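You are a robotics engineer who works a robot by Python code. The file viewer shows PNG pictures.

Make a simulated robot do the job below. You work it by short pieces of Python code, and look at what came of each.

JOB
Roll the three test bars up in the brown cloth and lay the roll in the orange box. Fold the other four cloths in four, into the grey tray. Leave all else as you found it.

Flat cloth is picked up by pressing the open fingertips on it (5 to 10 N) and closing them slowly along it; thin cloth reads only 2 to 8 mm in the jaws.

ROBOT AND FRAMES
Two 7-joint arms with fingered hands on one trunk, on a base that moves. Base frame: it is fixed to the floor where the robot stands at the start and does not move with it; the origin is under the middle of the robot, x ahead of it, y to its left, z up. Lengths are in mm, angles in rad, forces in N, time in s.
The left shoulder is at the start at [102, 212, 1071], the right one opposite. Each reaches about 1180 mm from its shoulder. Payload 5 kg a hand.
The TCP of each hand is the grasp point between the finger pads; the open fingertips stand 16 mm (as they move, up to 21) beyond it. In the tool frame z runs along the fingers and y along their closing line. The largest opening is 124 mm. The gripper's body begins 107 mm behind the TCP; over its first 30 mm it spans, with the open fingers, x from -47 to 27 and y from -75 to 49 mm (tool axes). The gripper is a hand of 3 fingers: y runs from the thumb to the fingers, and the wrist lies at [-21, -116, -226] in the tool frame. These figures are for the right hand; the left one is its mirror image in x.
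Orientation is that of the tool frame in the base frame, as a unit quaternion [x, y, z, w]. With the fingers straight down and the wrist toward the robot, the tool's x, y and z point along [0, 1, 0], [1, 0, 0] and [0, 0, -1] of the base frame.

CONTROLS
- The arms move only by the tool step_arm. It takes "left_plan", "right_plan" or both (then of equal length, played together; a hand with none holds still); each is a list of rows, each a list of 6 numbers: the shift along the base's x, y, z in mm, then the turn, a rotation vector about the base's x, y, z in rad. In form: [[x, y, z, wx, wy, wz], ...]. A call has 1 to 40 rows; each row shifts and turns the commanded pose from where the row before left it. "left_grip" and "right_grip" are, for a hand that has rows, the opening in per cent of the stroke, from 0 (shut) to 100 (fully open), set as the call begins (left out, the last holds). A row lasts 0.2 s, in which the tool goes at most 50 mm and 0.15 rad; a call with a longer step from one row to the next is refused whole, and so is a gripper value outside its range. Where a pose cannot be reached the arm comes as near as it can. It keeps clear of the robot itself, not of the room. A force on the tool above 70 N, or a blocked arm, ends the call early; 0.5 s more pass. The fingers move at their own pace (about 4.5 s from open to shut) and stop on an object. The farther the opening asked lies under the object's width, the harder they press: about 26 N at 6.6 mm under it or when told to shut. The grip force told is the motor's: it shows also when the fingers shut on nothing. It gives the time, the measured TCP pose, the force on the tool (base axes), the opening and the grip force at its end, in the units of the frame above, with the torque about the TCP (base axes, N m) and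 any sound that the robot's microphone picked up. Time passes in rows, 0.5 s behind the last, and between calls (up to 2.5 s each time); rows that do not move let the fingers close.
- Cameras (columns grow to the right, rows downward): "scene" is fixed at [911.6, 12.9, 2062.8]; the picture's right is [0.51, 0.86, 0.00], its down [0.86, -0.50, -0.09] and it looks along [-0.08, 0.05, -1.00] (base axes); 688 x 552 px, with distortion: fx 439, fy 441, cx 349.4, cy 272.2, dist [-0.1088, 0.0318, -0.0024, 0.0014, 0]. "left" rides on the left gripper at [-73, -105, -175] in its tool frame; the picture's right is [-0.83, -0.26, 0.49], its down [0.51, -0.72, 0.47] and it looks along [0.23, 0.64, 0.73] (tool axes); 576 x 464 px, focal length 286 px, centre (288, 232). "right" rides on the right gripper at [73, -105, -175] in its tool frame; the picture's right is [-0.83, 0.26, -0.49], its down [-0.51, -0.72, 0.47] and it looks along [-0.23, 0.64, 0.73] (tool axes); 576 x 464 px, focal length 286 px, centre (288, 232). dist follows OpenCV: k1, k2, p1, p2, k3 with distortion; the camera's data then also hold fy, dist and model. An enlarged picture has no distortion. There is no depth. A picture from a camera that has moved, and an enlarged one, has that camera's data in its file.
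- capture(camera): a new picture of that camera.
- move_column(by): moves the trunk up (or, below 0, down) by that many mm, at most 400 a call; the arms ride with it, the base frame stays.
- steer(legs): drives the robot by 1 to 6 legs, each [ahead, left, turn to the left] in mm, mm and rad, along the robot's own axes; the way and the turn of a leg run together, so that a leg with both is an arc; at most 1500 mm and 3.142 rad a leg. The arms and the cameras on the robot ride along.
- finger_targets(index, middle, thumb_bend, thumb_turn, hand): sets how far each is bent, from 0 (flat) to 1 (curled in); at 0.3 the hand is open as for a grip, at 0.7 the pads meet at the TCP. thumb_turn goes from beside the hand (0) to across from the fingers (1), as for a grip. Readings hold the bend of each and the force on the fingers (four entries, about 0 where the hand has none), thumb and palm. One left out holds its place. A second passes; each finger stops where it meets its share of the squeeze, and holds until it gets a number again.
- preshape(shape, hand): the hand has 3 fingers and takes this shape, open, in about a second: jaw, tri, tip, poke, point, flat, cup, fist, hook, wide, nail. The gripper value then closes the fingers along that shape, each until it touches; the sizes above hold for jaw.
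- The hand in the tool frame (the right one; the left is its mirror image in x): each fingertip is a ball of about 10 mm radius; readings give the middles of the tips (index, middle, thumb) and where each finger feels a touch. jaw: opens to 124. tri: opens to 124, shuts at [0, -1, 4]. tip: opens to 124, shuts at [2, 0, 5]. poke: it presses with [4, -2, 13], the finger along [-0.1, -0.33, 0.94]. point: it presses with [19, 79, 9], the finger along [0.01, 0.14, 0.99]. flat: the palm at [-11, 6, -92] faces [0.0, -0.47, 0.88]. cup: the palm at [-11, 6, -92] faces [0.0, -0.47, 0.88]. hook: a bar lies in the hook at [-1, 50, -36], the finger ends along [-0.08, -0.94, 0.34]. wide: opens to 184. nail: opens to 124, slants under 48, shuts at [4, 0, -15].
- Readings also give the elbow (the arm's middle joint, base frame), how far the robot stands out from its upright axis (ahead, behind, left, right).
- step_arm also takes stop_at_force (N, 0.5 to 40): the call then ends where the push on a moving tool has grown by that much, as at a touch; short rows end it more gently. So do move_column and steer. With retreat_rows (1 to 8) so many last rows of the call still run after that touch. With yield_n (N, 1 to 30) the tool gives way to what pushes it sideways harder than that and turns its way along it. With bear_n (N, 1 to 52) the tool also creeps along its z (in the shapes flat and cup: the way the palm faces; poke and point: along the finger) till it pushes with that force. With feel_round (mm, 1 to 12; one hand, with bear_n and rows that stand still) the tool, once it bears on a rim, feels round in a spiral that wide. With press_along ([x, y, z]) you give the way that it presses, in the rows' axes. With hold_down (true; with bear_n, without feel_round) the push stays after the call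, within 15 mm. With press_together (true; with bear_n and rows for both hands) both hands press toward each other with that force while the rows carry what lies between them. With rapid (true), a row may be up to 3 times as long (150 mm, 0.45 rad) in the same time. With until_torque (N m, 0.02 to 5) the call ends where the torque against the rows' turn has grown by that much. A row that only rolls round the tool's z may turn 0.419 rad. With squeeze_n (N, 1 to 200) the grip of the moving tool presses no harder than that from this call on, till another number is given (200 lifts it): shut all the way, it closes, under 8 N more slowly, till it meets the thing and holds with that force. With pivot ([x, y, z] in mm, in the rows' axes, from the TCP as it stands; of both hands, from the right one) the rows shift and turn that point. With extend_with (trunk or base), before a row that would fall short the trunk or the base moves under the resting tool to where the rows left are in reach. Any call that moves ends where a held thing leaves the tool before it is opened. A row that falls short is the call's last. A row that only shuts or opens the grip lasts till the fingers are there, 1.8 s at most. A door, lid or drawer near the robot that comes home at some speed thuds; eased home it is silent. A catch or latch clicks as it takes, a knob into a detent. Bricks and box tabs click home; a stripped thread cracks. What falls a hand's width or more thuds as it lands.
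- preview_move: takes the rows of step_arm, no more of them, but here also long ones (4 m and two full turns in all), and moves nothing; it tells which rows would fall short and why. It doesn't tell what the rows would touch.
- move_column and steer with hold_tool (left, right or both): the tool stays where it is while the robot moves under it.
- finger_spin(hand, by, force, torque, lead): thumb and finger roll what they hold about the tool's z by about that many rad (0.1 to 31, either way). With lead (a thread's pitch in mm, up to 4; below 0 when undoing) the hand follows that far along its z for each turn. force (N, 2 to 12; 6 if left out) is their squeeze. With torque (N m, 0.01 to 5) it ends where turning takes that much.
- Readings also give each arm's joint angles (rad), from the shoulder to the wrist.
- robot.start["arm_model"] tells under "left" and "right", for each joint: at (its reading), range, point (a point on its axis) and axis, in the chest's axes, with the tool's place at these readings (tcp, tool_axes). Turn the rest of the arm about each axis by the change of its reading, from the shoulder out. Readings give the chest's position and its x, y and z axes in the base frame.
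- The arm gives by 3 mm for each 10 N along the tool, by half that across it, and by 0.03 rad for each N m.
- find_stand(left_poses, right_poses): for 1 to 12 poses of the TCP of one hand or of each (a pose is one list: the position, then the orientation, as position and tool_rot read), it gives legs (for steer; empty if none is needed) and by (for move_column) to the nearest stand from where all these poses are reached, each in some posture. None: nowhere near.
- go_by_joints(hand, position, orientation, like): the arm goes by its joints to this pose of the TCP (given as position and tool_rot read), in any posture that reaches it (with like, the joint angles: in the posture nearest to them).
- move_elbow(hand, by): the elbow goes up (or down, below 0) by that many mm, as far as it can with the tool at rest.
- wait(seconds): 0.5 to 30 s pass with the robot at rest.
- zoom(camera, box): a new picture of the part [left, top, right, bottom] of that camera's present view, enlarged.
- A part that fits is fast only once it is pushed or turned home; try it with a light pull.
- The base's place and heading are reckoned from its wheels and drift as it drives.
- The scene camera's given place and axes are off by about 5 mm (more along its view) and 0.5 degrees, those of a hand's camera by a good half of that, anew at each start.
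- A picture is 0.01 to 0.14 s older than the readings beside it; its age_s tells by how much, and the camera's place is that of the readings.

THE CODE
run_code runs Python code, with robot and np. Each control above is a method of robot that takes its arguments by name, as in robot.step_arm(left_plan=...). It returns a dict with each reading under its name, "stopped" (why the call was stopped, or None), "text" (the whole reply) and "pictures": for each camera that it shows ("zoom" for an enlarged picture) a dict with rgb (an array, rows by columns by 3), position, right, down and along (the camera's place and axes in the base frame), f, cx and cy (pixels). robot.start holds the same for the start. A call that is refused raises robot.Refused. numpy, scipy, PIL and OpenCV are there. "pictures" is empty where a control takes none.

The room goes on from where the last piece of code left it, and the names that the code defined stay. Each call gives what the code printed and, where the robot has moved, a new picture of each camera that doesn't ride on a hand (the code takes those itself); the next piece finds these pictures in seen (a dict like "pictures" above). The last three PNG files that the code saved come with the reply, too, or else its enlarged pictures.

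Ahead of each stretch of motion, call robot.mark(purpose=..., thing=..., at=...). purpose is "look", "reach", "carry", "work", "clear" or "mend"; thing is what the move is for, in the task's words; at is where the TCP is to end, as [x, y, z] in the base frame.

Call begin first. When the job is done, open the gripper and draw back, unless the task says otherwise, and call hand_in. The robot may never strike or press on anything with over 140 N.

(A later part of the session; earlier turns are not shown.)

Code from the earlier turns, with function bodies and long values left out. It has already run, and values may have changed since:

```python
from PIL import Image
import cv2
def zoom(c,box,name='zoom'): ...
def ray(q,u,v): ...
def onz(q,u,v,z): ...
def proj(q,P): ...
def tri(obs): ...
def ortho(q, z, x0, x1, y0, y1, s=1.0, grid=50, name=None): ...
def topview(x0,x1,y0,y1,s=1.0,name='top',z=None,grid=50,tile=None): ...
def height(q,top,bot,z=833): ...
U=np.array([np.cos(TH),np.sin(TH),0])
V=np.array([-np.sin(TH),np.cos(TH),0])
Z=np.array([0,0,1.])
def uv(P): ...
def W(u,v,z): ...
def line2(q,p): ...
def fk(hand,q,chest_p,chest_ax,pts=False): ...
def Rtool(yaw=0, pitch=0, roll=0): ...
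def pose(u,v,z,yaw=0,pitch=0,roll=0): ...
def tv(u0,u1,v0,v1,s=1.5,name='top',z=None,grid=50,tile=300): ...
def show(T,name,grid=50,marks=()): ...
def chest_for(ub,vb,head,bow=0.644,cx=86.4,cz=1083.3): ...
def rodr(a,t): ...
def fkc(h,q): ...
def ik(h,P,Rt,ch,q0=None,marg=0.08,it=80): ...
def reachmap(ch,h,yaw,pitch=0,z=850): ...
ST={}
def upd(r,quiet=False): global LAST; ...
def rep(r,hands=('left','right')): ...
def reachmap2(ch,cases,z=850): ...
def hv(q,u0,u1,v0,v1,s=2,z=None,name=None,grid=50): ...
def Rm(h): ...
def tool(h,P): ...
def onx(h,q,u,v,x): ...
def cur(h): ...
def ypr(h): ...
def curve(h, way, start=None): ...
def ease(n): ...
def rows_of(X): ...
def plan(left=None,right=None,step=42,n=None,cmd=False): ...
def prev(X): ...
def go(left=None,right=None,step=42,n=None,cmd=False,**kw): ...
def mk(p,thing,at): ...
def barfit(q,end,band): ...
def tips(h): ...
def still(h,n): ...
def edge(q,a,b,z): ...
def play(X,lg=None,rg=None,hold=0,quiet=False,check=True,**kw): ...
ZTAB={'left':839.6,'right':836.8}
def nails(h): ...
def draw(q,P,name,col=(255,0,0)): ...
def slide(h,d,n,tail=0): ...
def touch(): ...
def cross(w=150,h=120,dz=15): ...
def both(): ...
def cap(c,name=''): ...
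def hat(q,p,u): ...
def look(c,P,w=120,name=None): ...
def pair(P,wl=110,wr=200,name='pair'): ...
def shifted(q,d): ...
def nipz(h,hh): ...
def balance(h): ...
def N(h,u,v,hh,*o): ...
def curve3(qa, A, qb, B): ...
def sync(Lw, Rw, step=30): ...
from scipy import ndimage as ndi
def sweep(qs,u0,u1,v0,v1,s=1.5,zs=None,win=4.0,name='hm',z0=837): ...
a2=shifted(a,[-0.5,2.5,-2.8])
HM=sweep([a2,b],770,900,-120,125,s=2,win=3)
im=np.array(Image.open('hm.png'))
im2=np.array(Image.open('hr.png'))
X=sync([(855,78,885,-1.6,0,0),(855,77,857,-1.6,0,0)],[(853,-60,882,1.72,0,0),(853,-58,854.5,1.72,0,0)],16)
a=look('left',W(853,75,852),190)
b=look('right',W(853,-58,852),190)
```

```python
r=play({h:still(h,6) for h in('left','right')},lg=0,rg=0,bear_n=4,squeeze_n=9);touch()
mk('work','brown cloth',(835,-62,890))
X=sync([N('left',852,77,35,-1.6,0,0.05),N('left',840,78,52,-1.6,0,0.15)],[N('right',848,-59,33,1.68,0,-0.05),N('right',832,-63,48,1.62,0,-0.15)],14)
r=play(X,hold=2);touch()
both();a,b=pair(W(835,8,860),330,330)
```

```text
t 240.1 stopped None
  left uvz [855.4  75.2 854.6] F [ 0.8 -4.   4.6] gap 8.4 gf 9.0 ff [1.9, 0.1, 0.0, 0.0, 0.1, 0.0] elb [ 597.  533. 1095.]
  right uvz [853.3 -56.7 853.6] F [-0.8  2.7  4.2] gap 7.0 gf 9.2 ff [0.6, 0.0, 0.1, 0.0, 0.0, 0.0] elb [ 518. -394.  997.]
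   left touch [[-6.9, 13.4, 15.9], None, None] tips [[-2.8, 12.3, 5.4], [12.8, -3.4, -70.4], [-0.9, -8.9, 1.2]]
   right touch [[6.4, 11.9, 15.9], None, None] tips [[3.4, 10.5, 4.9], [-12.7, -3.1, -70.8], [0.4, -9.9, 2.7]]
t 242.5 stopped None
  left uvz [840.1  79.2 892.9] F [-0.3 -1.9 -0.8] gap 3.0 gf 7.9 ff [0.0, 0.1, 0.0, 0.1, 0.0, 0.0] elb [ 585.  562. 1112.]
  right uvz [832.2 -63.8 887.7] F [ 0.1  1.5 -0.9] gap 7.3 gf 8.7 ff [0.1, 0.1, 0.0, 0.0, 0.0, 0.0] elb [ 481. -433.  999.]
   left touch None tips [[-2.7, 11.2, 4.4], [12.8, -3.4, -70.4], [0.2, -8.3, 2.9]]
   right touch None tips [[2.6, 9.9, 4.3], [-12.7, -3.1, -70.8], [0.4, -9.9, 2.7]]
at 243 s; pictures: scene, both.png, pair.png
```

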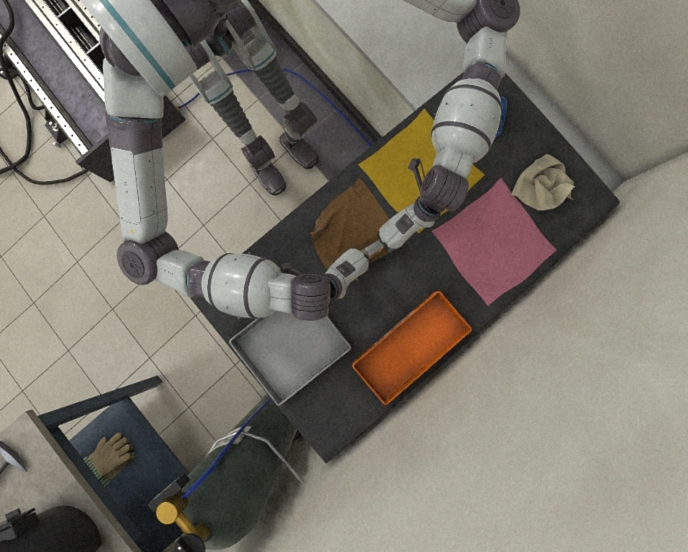

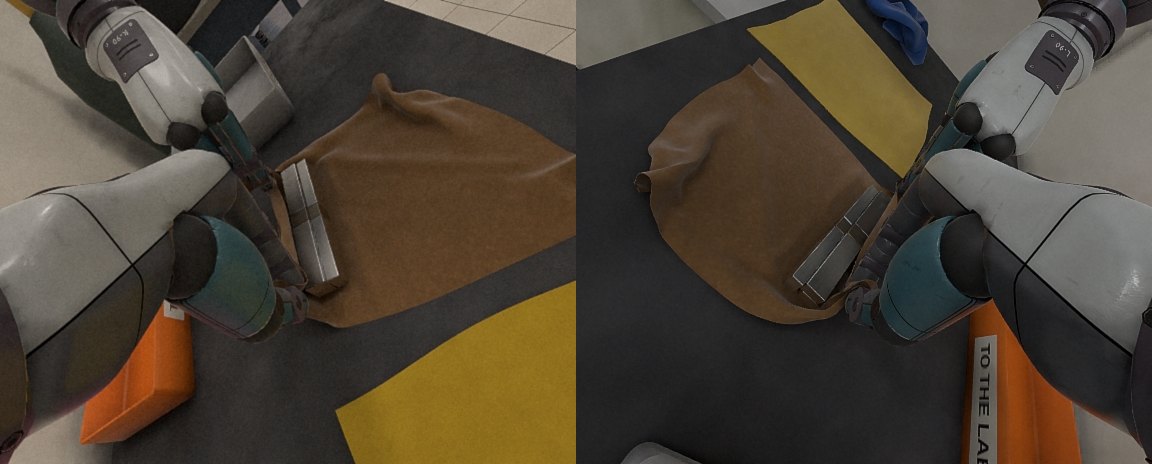

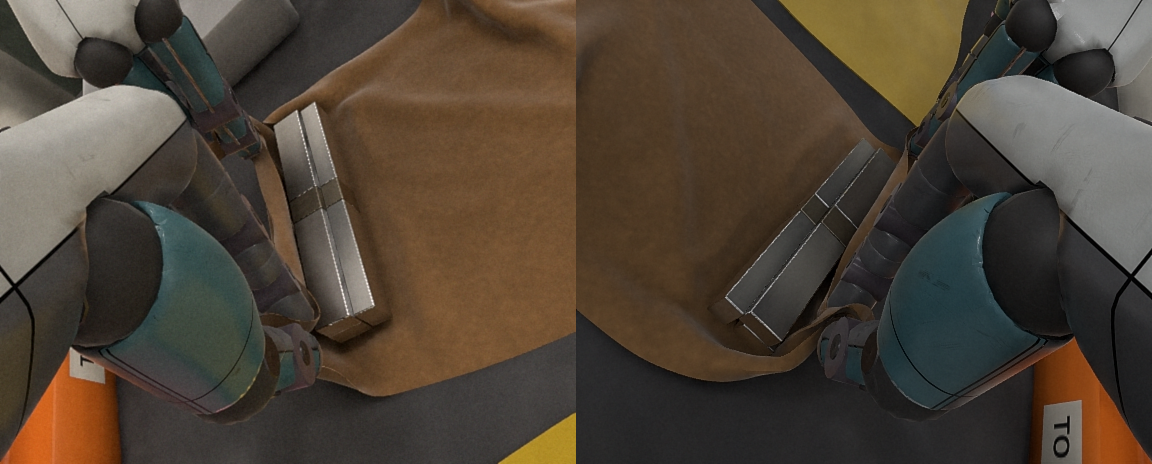

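```python
mk('work','brown cloth',(775,-64,880))
X=sync([N('left',818,73,48,-1.6,0,0.3),N('left',795,72,40,-1.58,0,0.4),N('left',768,72,38,-1.55,0,0.45)],[N('right',812,-63,44,1.6,0,-0.3),N('right',795,-63,39,1.58,0,-0.4),N('right',775,-63,38,1.58,0,-0.45)],12)
r=play(X,hold=2);touch()
T=tv(660,900,-150,150,3,'c',z=855,grid=25);a,b=pair(W(800,8,855),330,330)
```

```text
t 245.9 stopped None
  left uvz [767.9  73.  882.1] F [-0.1 -0.3 -0.5] gap 2.2 gf 9.3 ff [0.1, 0.1, 0.0, 0.1, 0.0, 0.0] elb [ 536.  604. 1088.]
  right uvz [775.6 -63.3 879.1] F [ 0.7 -0.2 -0.1] gap 7.3 gf 8.9 ff [0.0, 0.1, 0.0, 0.0, 0.1, 0.1] elb [ 393. -484.  989.]
   left touch None tips [[-3.7, 10.1, 4.9], [12.8, -3.4, -70.4], [0.2, -9.3, 3.2]]
   right touch None tips [[2.6, 9.9, 4.3], [-12.7, -3.1, -70.8], [0.4, -9.9, 2.7]]
at 246 s; pictures: scene, c.png, pair.png
```

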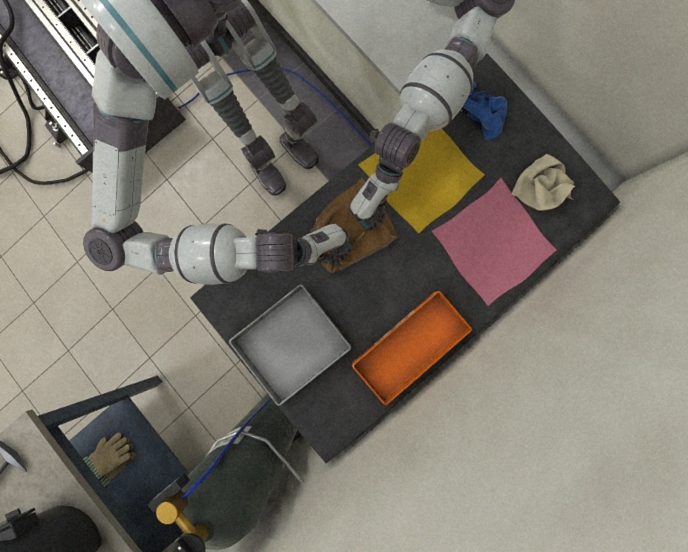

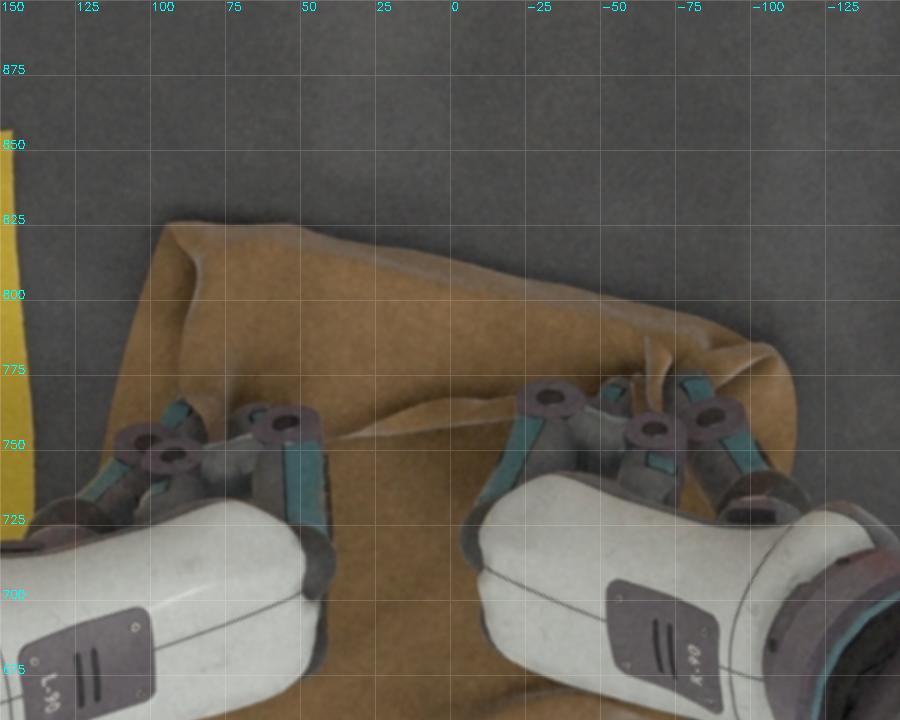

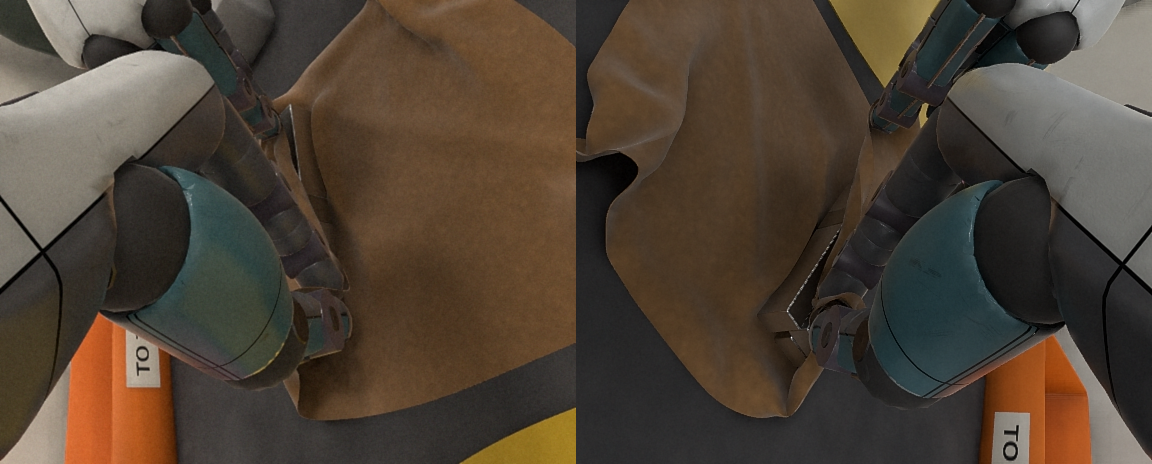

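```python
mk('work','brown cloth',(715,64,872))
X=sync([N('left',740,69,34,-1.45,0,0.45),N('left',712,62,28,-1.35,0,0.45)],[N('right',771,-62,37,1.65,0,-0.45),N('right',765,-61,35,1.72,0,-0.45)],12)
print(np.linalg.norm(X['left'][:,:3]-X['right'][:,:3],axis=1).round())
r=play(X,hold=2);touch()
T=tv(600,860,-150,150,3,'c',z=855,grid=25);a,b=pair(W(770,8,850),380,380)
```

```text
[137. 136. 136. 135. 135. 134. 134. 134. 134.]
t 248.3 stopped None
  left uvz [711.9  61.5 871.8] F [ 0.4 -0.3 -0.4] gap 2.2 gf 8.9 ff [0.1, 0.0, 0.0, 0.1, 0.0, 0.0] elb [ 522.  590. 1043.]
  right uvz [764.5 -61.  876. ] F [ 0.5 -0.6  0.7] gap 7.6 gf 9.1 ff [0.0, 0.0, 0.0, 0.0, 0.0, 0.0] elb [ 393. -489.  996.]
   left touch None tips [[-3.7, 10.1, 4.9], [12.8, -3.4, -70.4], [0.2, -9.3, 3.2]]
   right touch None tips [[2.6, 9.9, 4.3], [-12.7, -3.1, -70.8], [0.4, -9.9, 2.7]]
at 250 s; pictures: scene, c.png, pair.png
```

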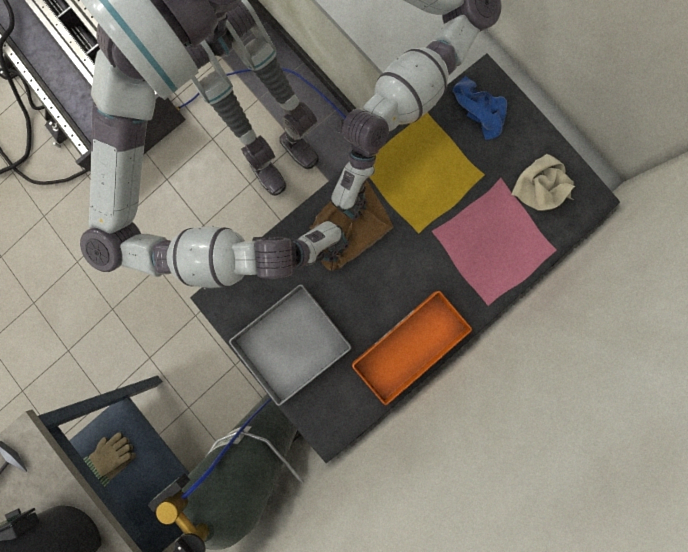

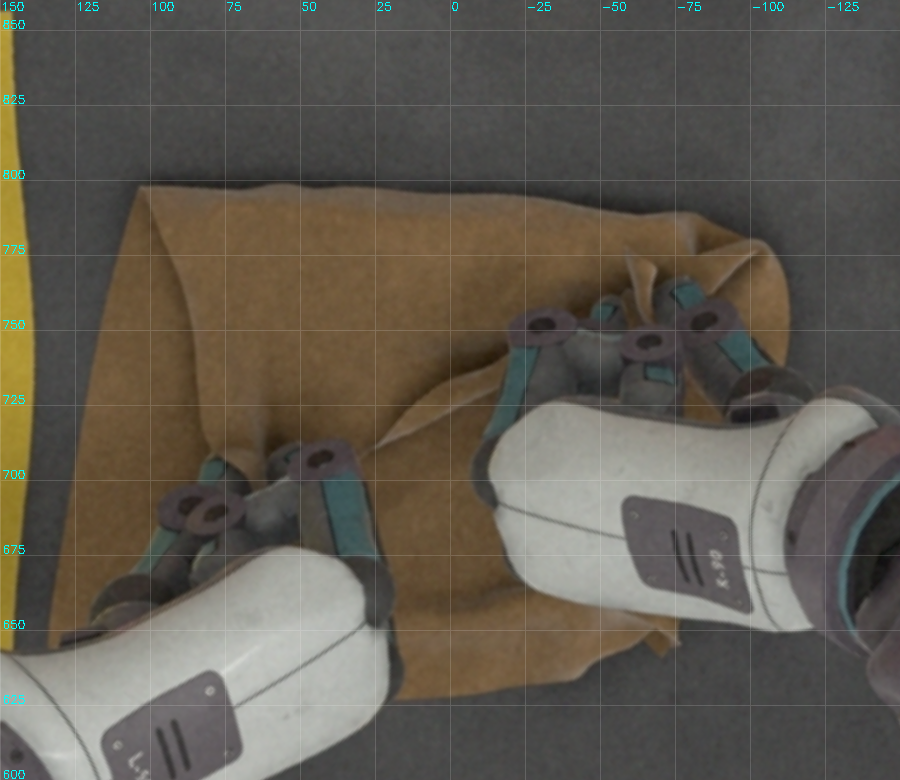

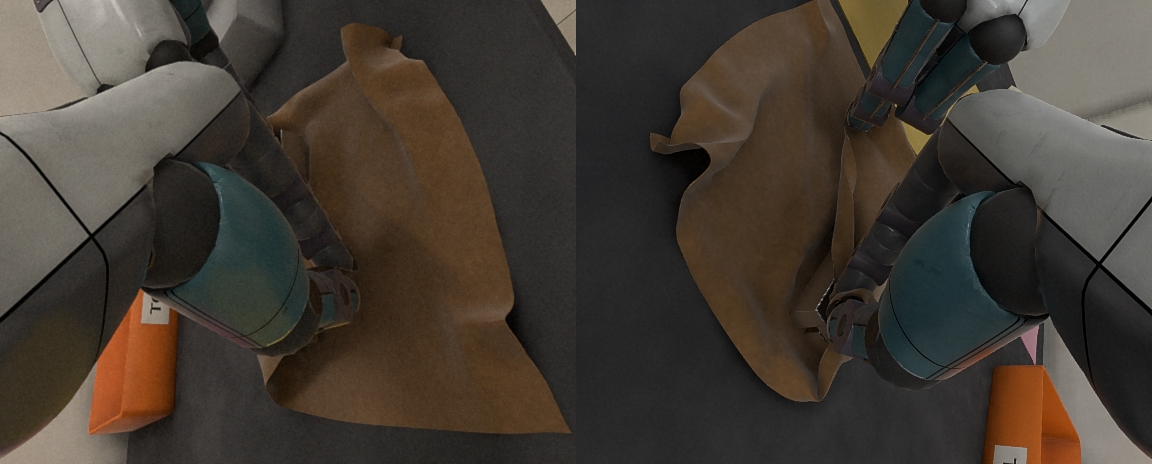

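```python
mk('clear','brown cloth',(770,-70,915))
r=go(right=[(762,-66,879,1.72,0,-0.45)],left=[N('left',712,64,18,-1.35,0,0.45)],n=4,rg=36,quiet=True)
r=go(right=[(752,-68,900,1.7,0,-0.35),(735,-85,920,1.6,0,-0.1)],step=22)
T=tv(600,860,-150,150,3,'c',z=855,grid=25);a,b=pair(W(770,-40,850),300,380)
```

```text
t 253.7 stopped None
  right uvz [735.6 -85.3 919.6] F [-0.1 -0.4 -0.5] gap 37.5 gf 0.1 ff [0.1, 0.0, 0.0, 0.0, 0.0, 0.0] elb [ 426. -490. 1022.]
at 254 s; pictures: scene, c.png, pair.png
```

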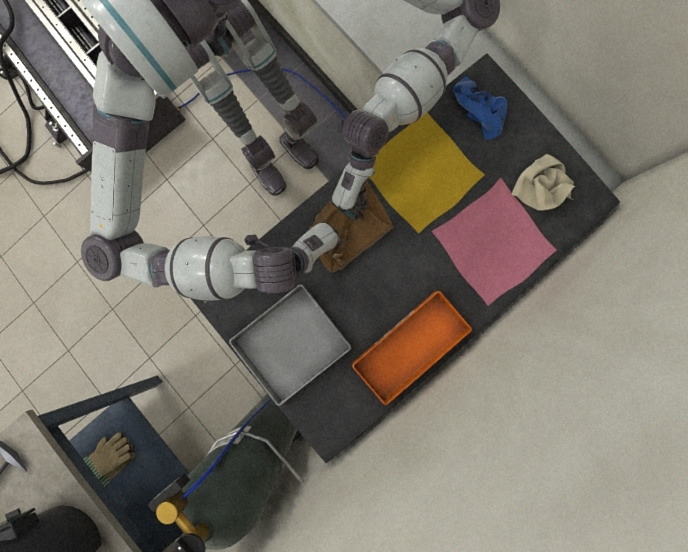

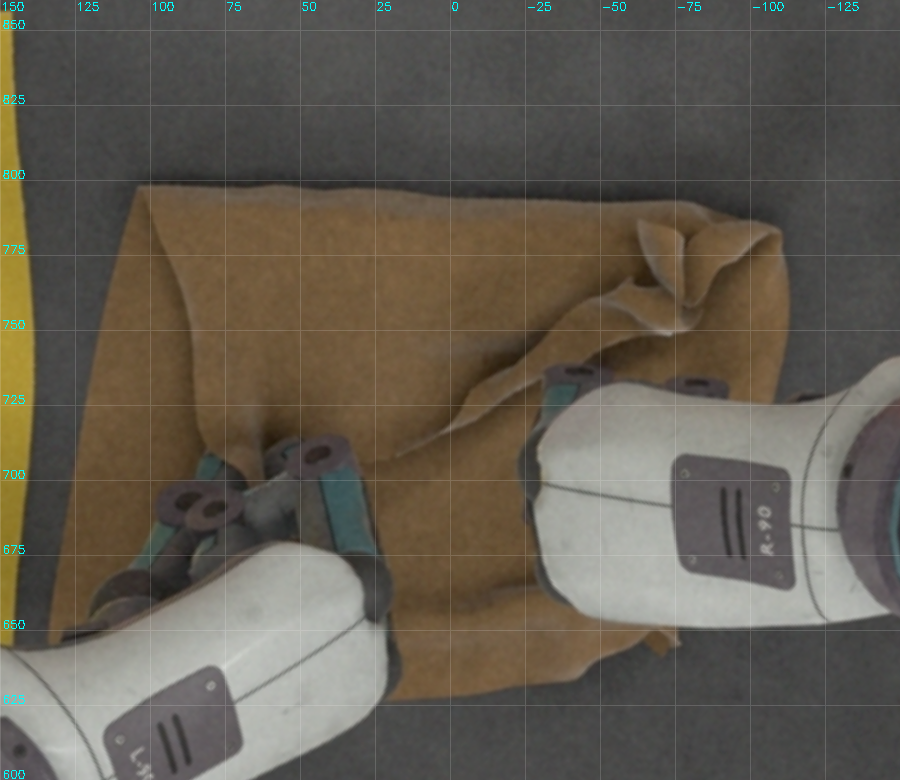

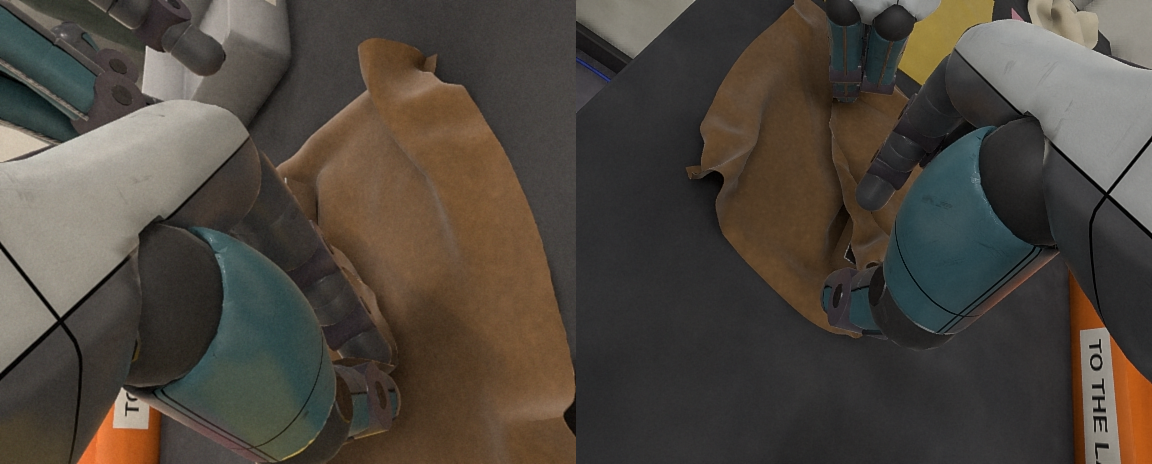

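```python
mk('clear','brown cloth',(690,80,900))
r=go(left=[N('left',712,66,18,-1.35,0,0.45)],n=3,lg=34,quiet=True)
mk('reach','brown cloth',(645,100,900))
X=sync([(700,70,890,-1.4,0,0.35),(665,90,910,-1.5,0,0.1),(645,100,905,-1.5,0,0)],[(715,-88,922,1.58,0,-0.05),(685,-92,920,1.57,0,0),(665,-95,915,1.57,0,0)],26)
r=play(X,lg=50,rg=50,quiet=True)
T=tv(580,840,-150,170,3,'c',z=845,grid=25);a=look('left',W(650,60,840),330);b=look('right',W(665,-50,845),260);Image.fromarray(np.hstack([a['rgb'],b['rgb']])).save('pair.png')
```

```text
at 257 s; pictures: scene, c.png, pair.png
```

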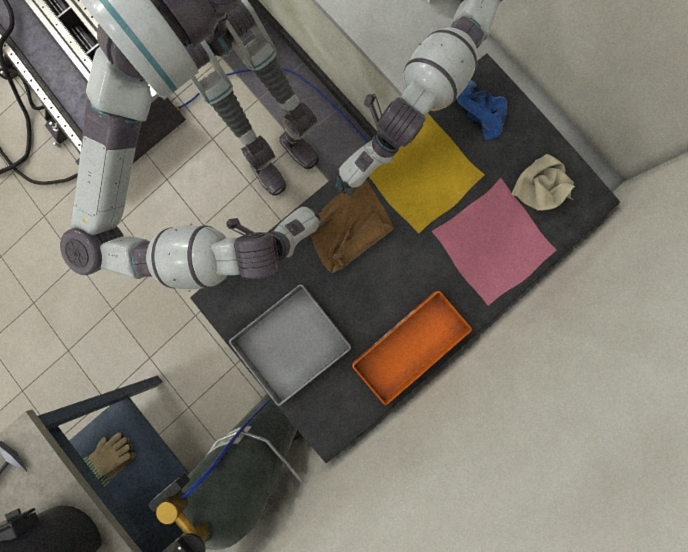

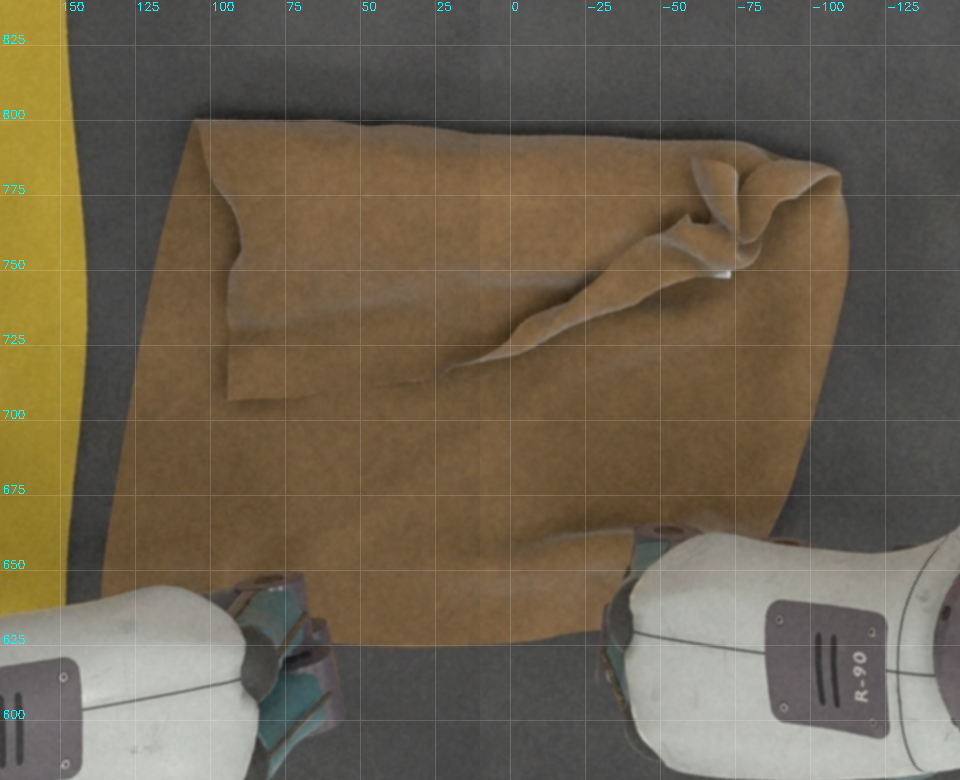

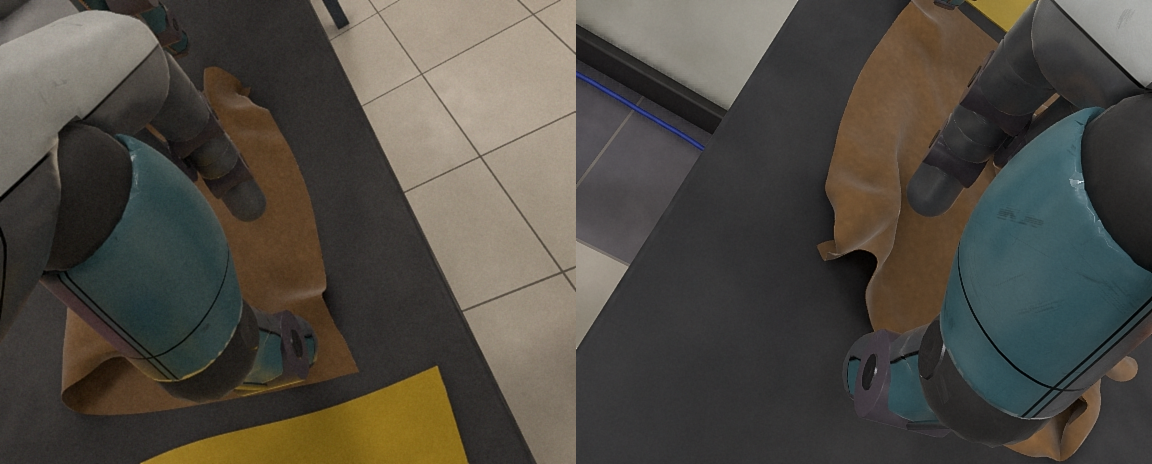

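```python
a2=shifted(a,[0,2.5,-2.8])
for pa,pb in [((251,89),(243,250)),((206,70),(301,258)),((268,110),(250,190))]:
    P,e=tri([(a2,*pa),(b,*pb)]);print(uv(P).round(1),e)
print([uv(onz(a,*p,840.6)).round(1) for p in [(358,372),(326,303),(322,270),(310,205),(240,395)]])
print([uv(onz(b,*p,837.8)).round(1) for p in [(244,255),(250,190),(262,130),(295,320)]])
a=look('left',W(655,-55,848),100);b=look('right',W(655,-55,848),130);Image.fromarray(np.hstack([a['rgb'],b['rgb']])).save('pair.png')
```

```text
[650.  -62.8 833.2] [1.4, 1.4]
[667.5 -69.6 864.2] [1.1, 1.1]
[641.5 -33.8 834.8] [1.0, 1.0]
[array([635.4, 142.3, 840.6]), array([640.4, 106.5, 840.6]), array([637.1,  89.2, 840.6]), array([632.3,  49.7, 840.6]), array([698.4, 133.1, 840.6])]
[array([651.6, -66.9, 837.8]), array([641.9, -35.5, 837.8]), array([634.8,  -0.7, 837.8]), array([684.5, -82.9, 837.8])]
at 257 s; pictures: pair.png
```

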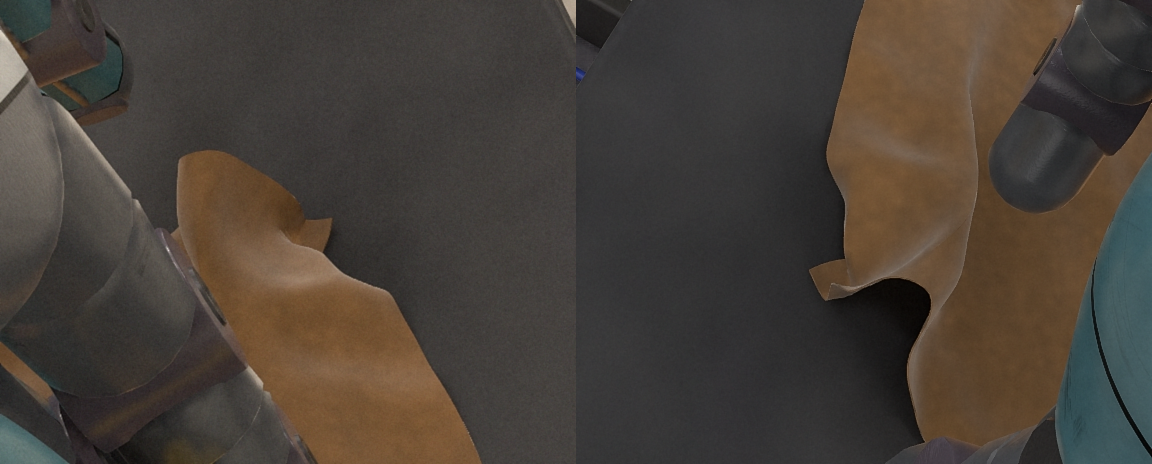

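```python
def pinch(h,u,v,yaw,g,pitch=0.0,F=8,via=None,stop=21,drift=(0,0,0)):
    z=ZTAB[h]+16
    way=(via or [])+[(u,v,z+22,yaw,pitch,0),(u,v,z,yaw,pitch,0)]
    kw={'lg' if h=='left' else 'rg':g}
    go(**{h:way},step=24,quiet=True,**kw)
    play({h:still(h,2)},bear_n=F,quiet=True);print('pressed',ST[h+'_ft_force'],ST[h+'_finger forces'])
    n=int(np.ceil((g-stop)/15/0.2))-2
    kw={'lg' if h=='left' else 'rg':stop}
    play({h:slide(h,list(drift),n)},bear_n=F,squeeze_n=7,**kw)
def shut(h,sq=9,F=4):
    kw={'lg' if h=='left' else 'rg':0}
    play({h:still(h,6)},bear_n=F,squeeze_n=sq,**kw);print('   tips',ST[h+'_fingertips'])
mk('reach','brown cloth',(658,-27,853))
pinch('right',658,-27,1.72,44,via=[(660,-45,895,1.68,0,0)])
a=look('left',W(655,-27,848),120);b=look('right',W(655,-27,848),190);Image.fromarray(np.hstack([a['rgb'],b['rgb']])).save('pair.png')
```

```text
pressed [0.2, -1.1, 7.5] [5.8, 0.0, 0.1, 0.0, 0.7, 0.0]
t 262.1 stopped None
  right uvz [658.  -26.7 853.1] F [ 0.4 -0.4  8.4] gap 18.4 gf 1.2 ff [4.3, 0.0, 0.1, 0.0, 3.6, 0.0] elb [ 415. -468.  983.]
at 262 s; pictures: scene, pair.png
```

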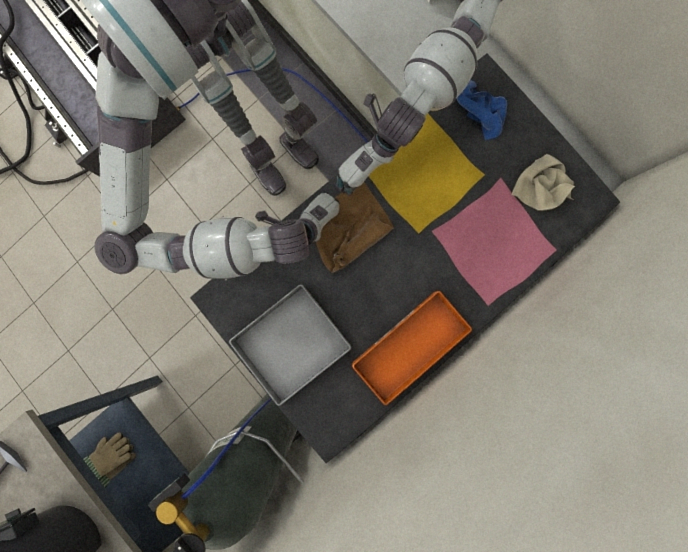

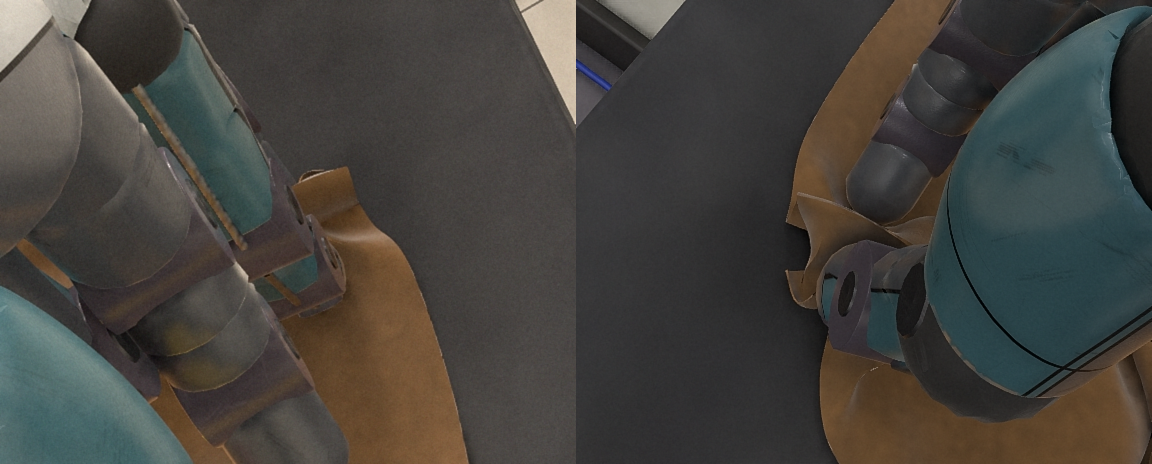

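```python
shut('right')
r=go(right=[N('right',660,-30,28,1.65,0.22,0)],n=3,hold=3)
a=look('left',W(645,70,840),260);b=look('right',W(655,-27,860),190);Image.fromarray(np.hstack([a['rgb'],b['rgb']])).save('pair.png')
```

```text
t 264.1 stopped None
  right uvz [658.1 -26.3 853.4] F [-0.6  0.3  3.1] gap 8.9 gf 8.6 ff [3.3, 0.0, 0.0, 0.0, 0.0, 0.0] elb [ 416. -467.  983.]
   tips [[4.5, 9.0, 3.9], [-13.1, -3.5, -70.6], [0.6, -10.2, 1.4]]
t 265.5 stopped None
  right uvz [659.8 -31.  868.6] F [-0.1 -0.6 -0.1] gap 9.7 gf 9.1 ff [0.0, 0.0, 0.0, 0.0, 0.0, 0.0] elb [ 376. -487.  982.]
at 266 s; pictures: scene, pair.png
```

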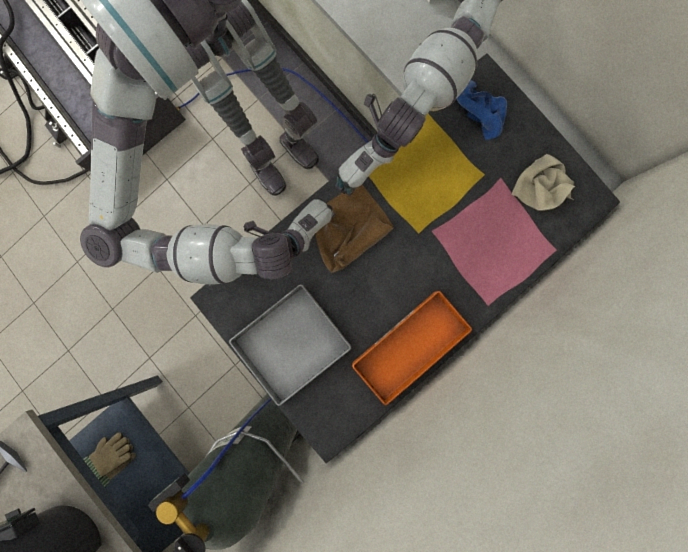

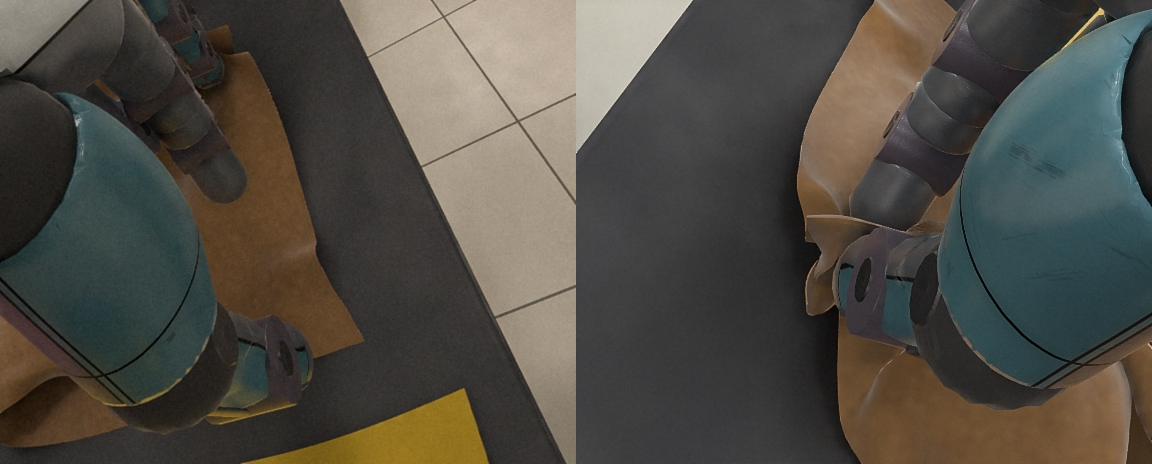

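```python
P=[uv(onz(a,*p,840.6)).round(1) for p in [(363,342),(317,255),(305,205),(290,145)]];print(P)
vt=P[0][1]-7-37;ut=max(P[0][0],P[2][0])+12;print(ut,vt)
mk('reach','brown cloth',(ut,vt,856))
z=ZTAB['left']+16
go(left=[(ut,vt,z+22,-1.57,0,0),(ut,vt,z,-1.57,0,0)],step=24,quiet=True,lg=45)
play({'left':still('left',2)},bear_n=8)
go(right=[N('right',659,-19,24,1.62,0.3,0)],n=2,quiet=True)
play({'left':slide('left',[0,-5,0],6)},bear_n=8,squeeze_n=7,lg=21)
a=look('left',W(ut,vt,848),190,'a')
```

```text
[array([629.1, 124.5, 840.6]), array([636. ,  84.4, 840.6]), array([634.2,  60.2, 840.6]), array([632.2,  27.3, 840.6])]
646.2 80.5
t 267.7 stopped None
  left uvz [646.1  80.3 854.9] F [ 0.5  0.8 11. ] gap 46.2 gf 0.0 ff [3.3, 0.1, 0.1, 0.0, 7.2, 0.1] elb [ 518.  613. 1071.]
t 271.3 stopped None
  left uvz [645.7  75.3 854.8] F [-0.4  1.3  8.5] gap 17.8 gf 1.3 ff [3.4, 0.0, 0.0, 0.1, 4.6, 0.0] elb [ 521.  609. 1069.]
at 271 s; pictures: scene, a.png
```

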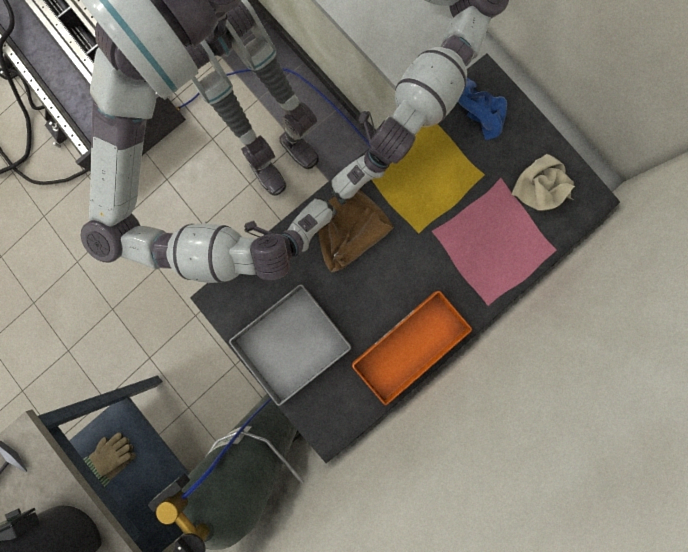

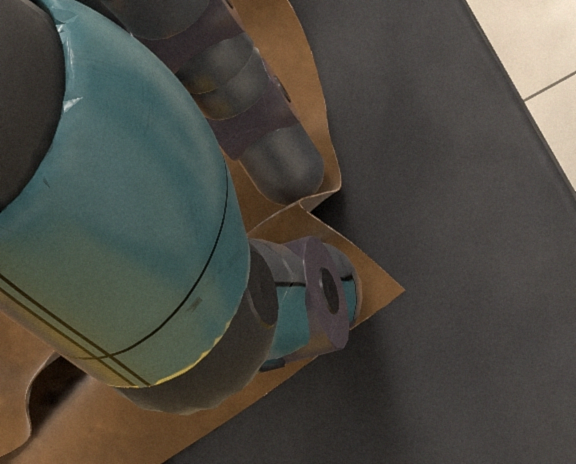

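```python
shut('left')
r=go(left=[N('left',650,73,30,-1.57,0.2,0)],right=[N('right',661,-21,28,1.6,0.28,0)],n=3,hold=3);touch()
a=look('left',W(ut,vt,858),220,'a')
```

```text
t 273.0 stopped None
  left uvz [645.6  75.5 853.5] F [-0.1  0.5  4.1] gap 13.8 gf 9.4 ff [0.0, 0.1, 0.0, 0.0, 3.8, 0.0] elb [ 520.  609. 1068.]
   tips [[-3.9, 7.5, 3.2], [13.1, -2.8, -71.3], [-1.5, -12.2, 2.2]]
t 274.5 stopped None
  left uvz [650.6  73.6 872.3] F [-0.3 -0.4 -0.8] gap 13.8 gf 8.4 ff [0.0, 0.0, 0.0, 0.1, 0.1, 0.0] elb [ 489.  634. 1065.]
  right uvz [660.6 -21.1 869.3] F [-0.2 -0.9  0. ] gap 9.7 gf 9.1 ff [0.0, 0.0, 0.0, 0.1, 0.0, 0.0] elb [ 363. -487.  975.]
   left touch None tips [[-3.9, 7.5, 3.2], [13.1, -2.8, -71.3], [-1.5, -12.2, 2.2]]
   right touch None tips [[4.5, 9.0, 3.9], [-13.1, -3.5, -70.6], [0.6, -10.2, 1.4]]
at 275 s; pictures: scene, a.png
```

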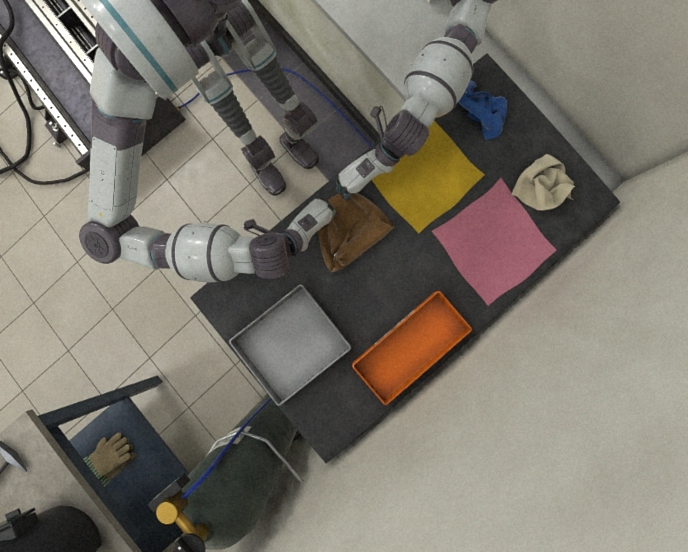

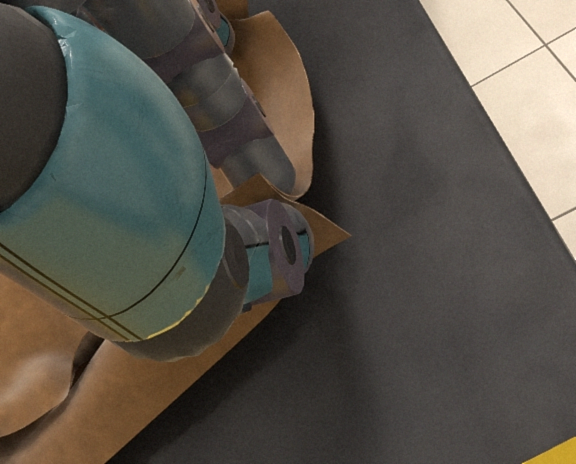

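```python
mk('work','brown cloth',(838,-44,880))
Lw=[N('left',690,68,82,-1.57,0.2,0),N('left',745,62,108,-1.58,0.2,-0.1),N('left',800,56,103,-1.6,0.2,-0.22),N('left',834,52,74,-1.62,0.2,-0.35),N('left',849,50,40,-1.63,0.2,-0.42)]
Rw=[N('right',698,-26,74,1.58,0.25,0),N('right',748,-32,97,1.56,0.22,0.1),N('right',795,-38,92,1.54,0.2,0.22),N('right',824,-42,66,1.52,0.2,0.35),N('right',838,-44,38,1.5,0.2,0.42)]
r=play(sync(Lw,Rw,26),hold=2);touch()
both();T=tv(690,910,-150,150,3,'c',z=860,grid=25)
```

```text
t 277.8 stopped None
  left uvz [849.   50.4 884.4] F [-0.6 -0.2 -0.4] gap 13.8 gf 8.8 ff [0.0, 0.0, 0.1, 0.1, 0.1, 0.1] elb [ 619.  467. 1067.]
  right uvz [838.5 -43.5 879.4] F [-0.5 -0.4  0.3] gap 9.7 gf 9.1 ff [0.1, 0.1, 0.0, 0.0, 0.0, 0.1] elb [ 533. -375.  995.]
   left touch None tips [[-3.9, 7.5, 3.2], [13.1, -2.8, -71.3], [-1.5, -12.2, 2.2]]
   right touch None tips [[4.5, 9.0, 3.9], [-13.1, -3.5, -70.6], [-0.1, -11.2, 1.9]]
at 279 s; pictures: scene, both.png, c.png
```

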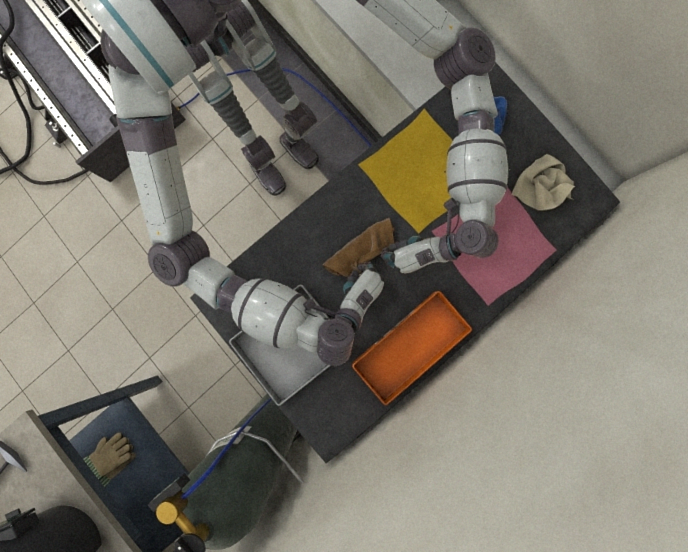

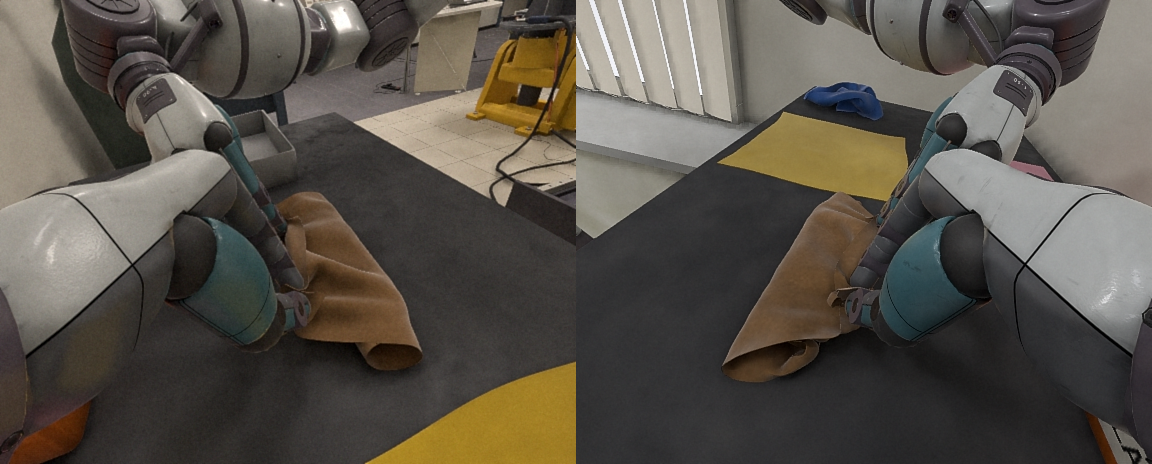

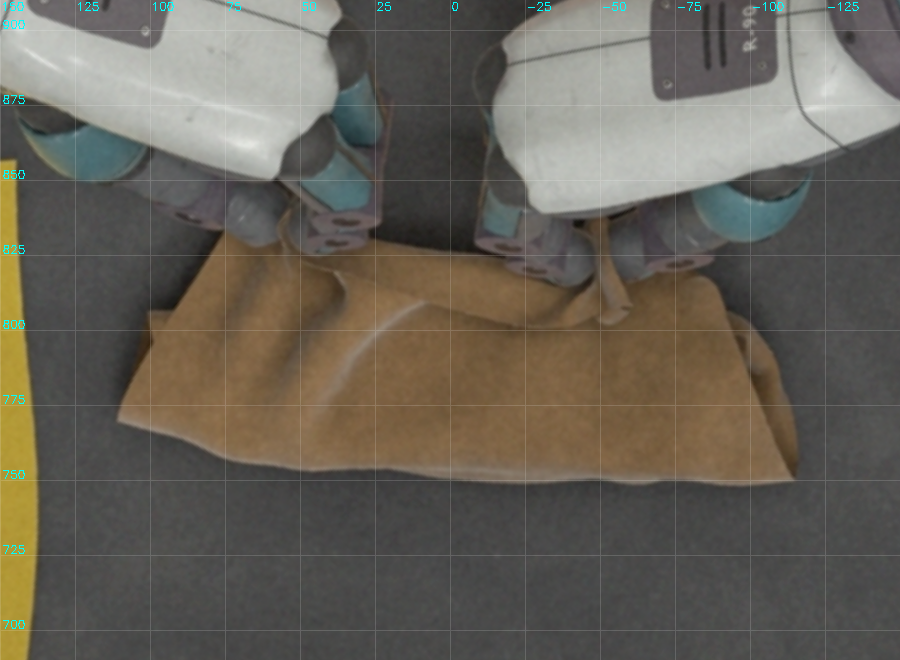

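```python
mk('work','brown cloth',(864,-45,857))
r=play(sync([N('left',862,51,28,-1.63,0.15,-0.45),N('left',876,52,16,-1.63,0.1,-0.5)],[N('right',851,-45,27,1.5,0.15,0.45),N('right',864,-46,16,1.5,0.1,0.5)],10),hold=2);touch()
a,b=pair(W(810,5,850),330,330);T=tv(690,910,-150,150,3,'c',z=860,grid=25)
```

```text
t 280.4 stopped None
  left uvz [875.1  51.4 859.9] F [-0.5 -1.2 -0.4] gap 13.5 gf 9.4 ff [0.0, 0.0, 0.0, 0.1, 0.1, 0.0] elb [ 640.  420. 1075.]
  right uvz [863.  -46.4 857.6] F [-1.1  1.   0.5] gap 9.7 gf 9.1 ff [0.1, 0.1, 0.0, 0.0, 0.1, 0.1] elb [ 567. -342. 1010.]
   left touch None tips [[-3.9, 7.5, 3.2], [13.1, -2.8, -71.3], [-1.5, -12.2, 2.2]]
   right touch None tips [[4.5, 9.0, 3.9], [-13.1, -3.5, -70.6], [0.4, -10.8, 1.4]]
at 281 s; pictures: scene, pair.png, c.png
```

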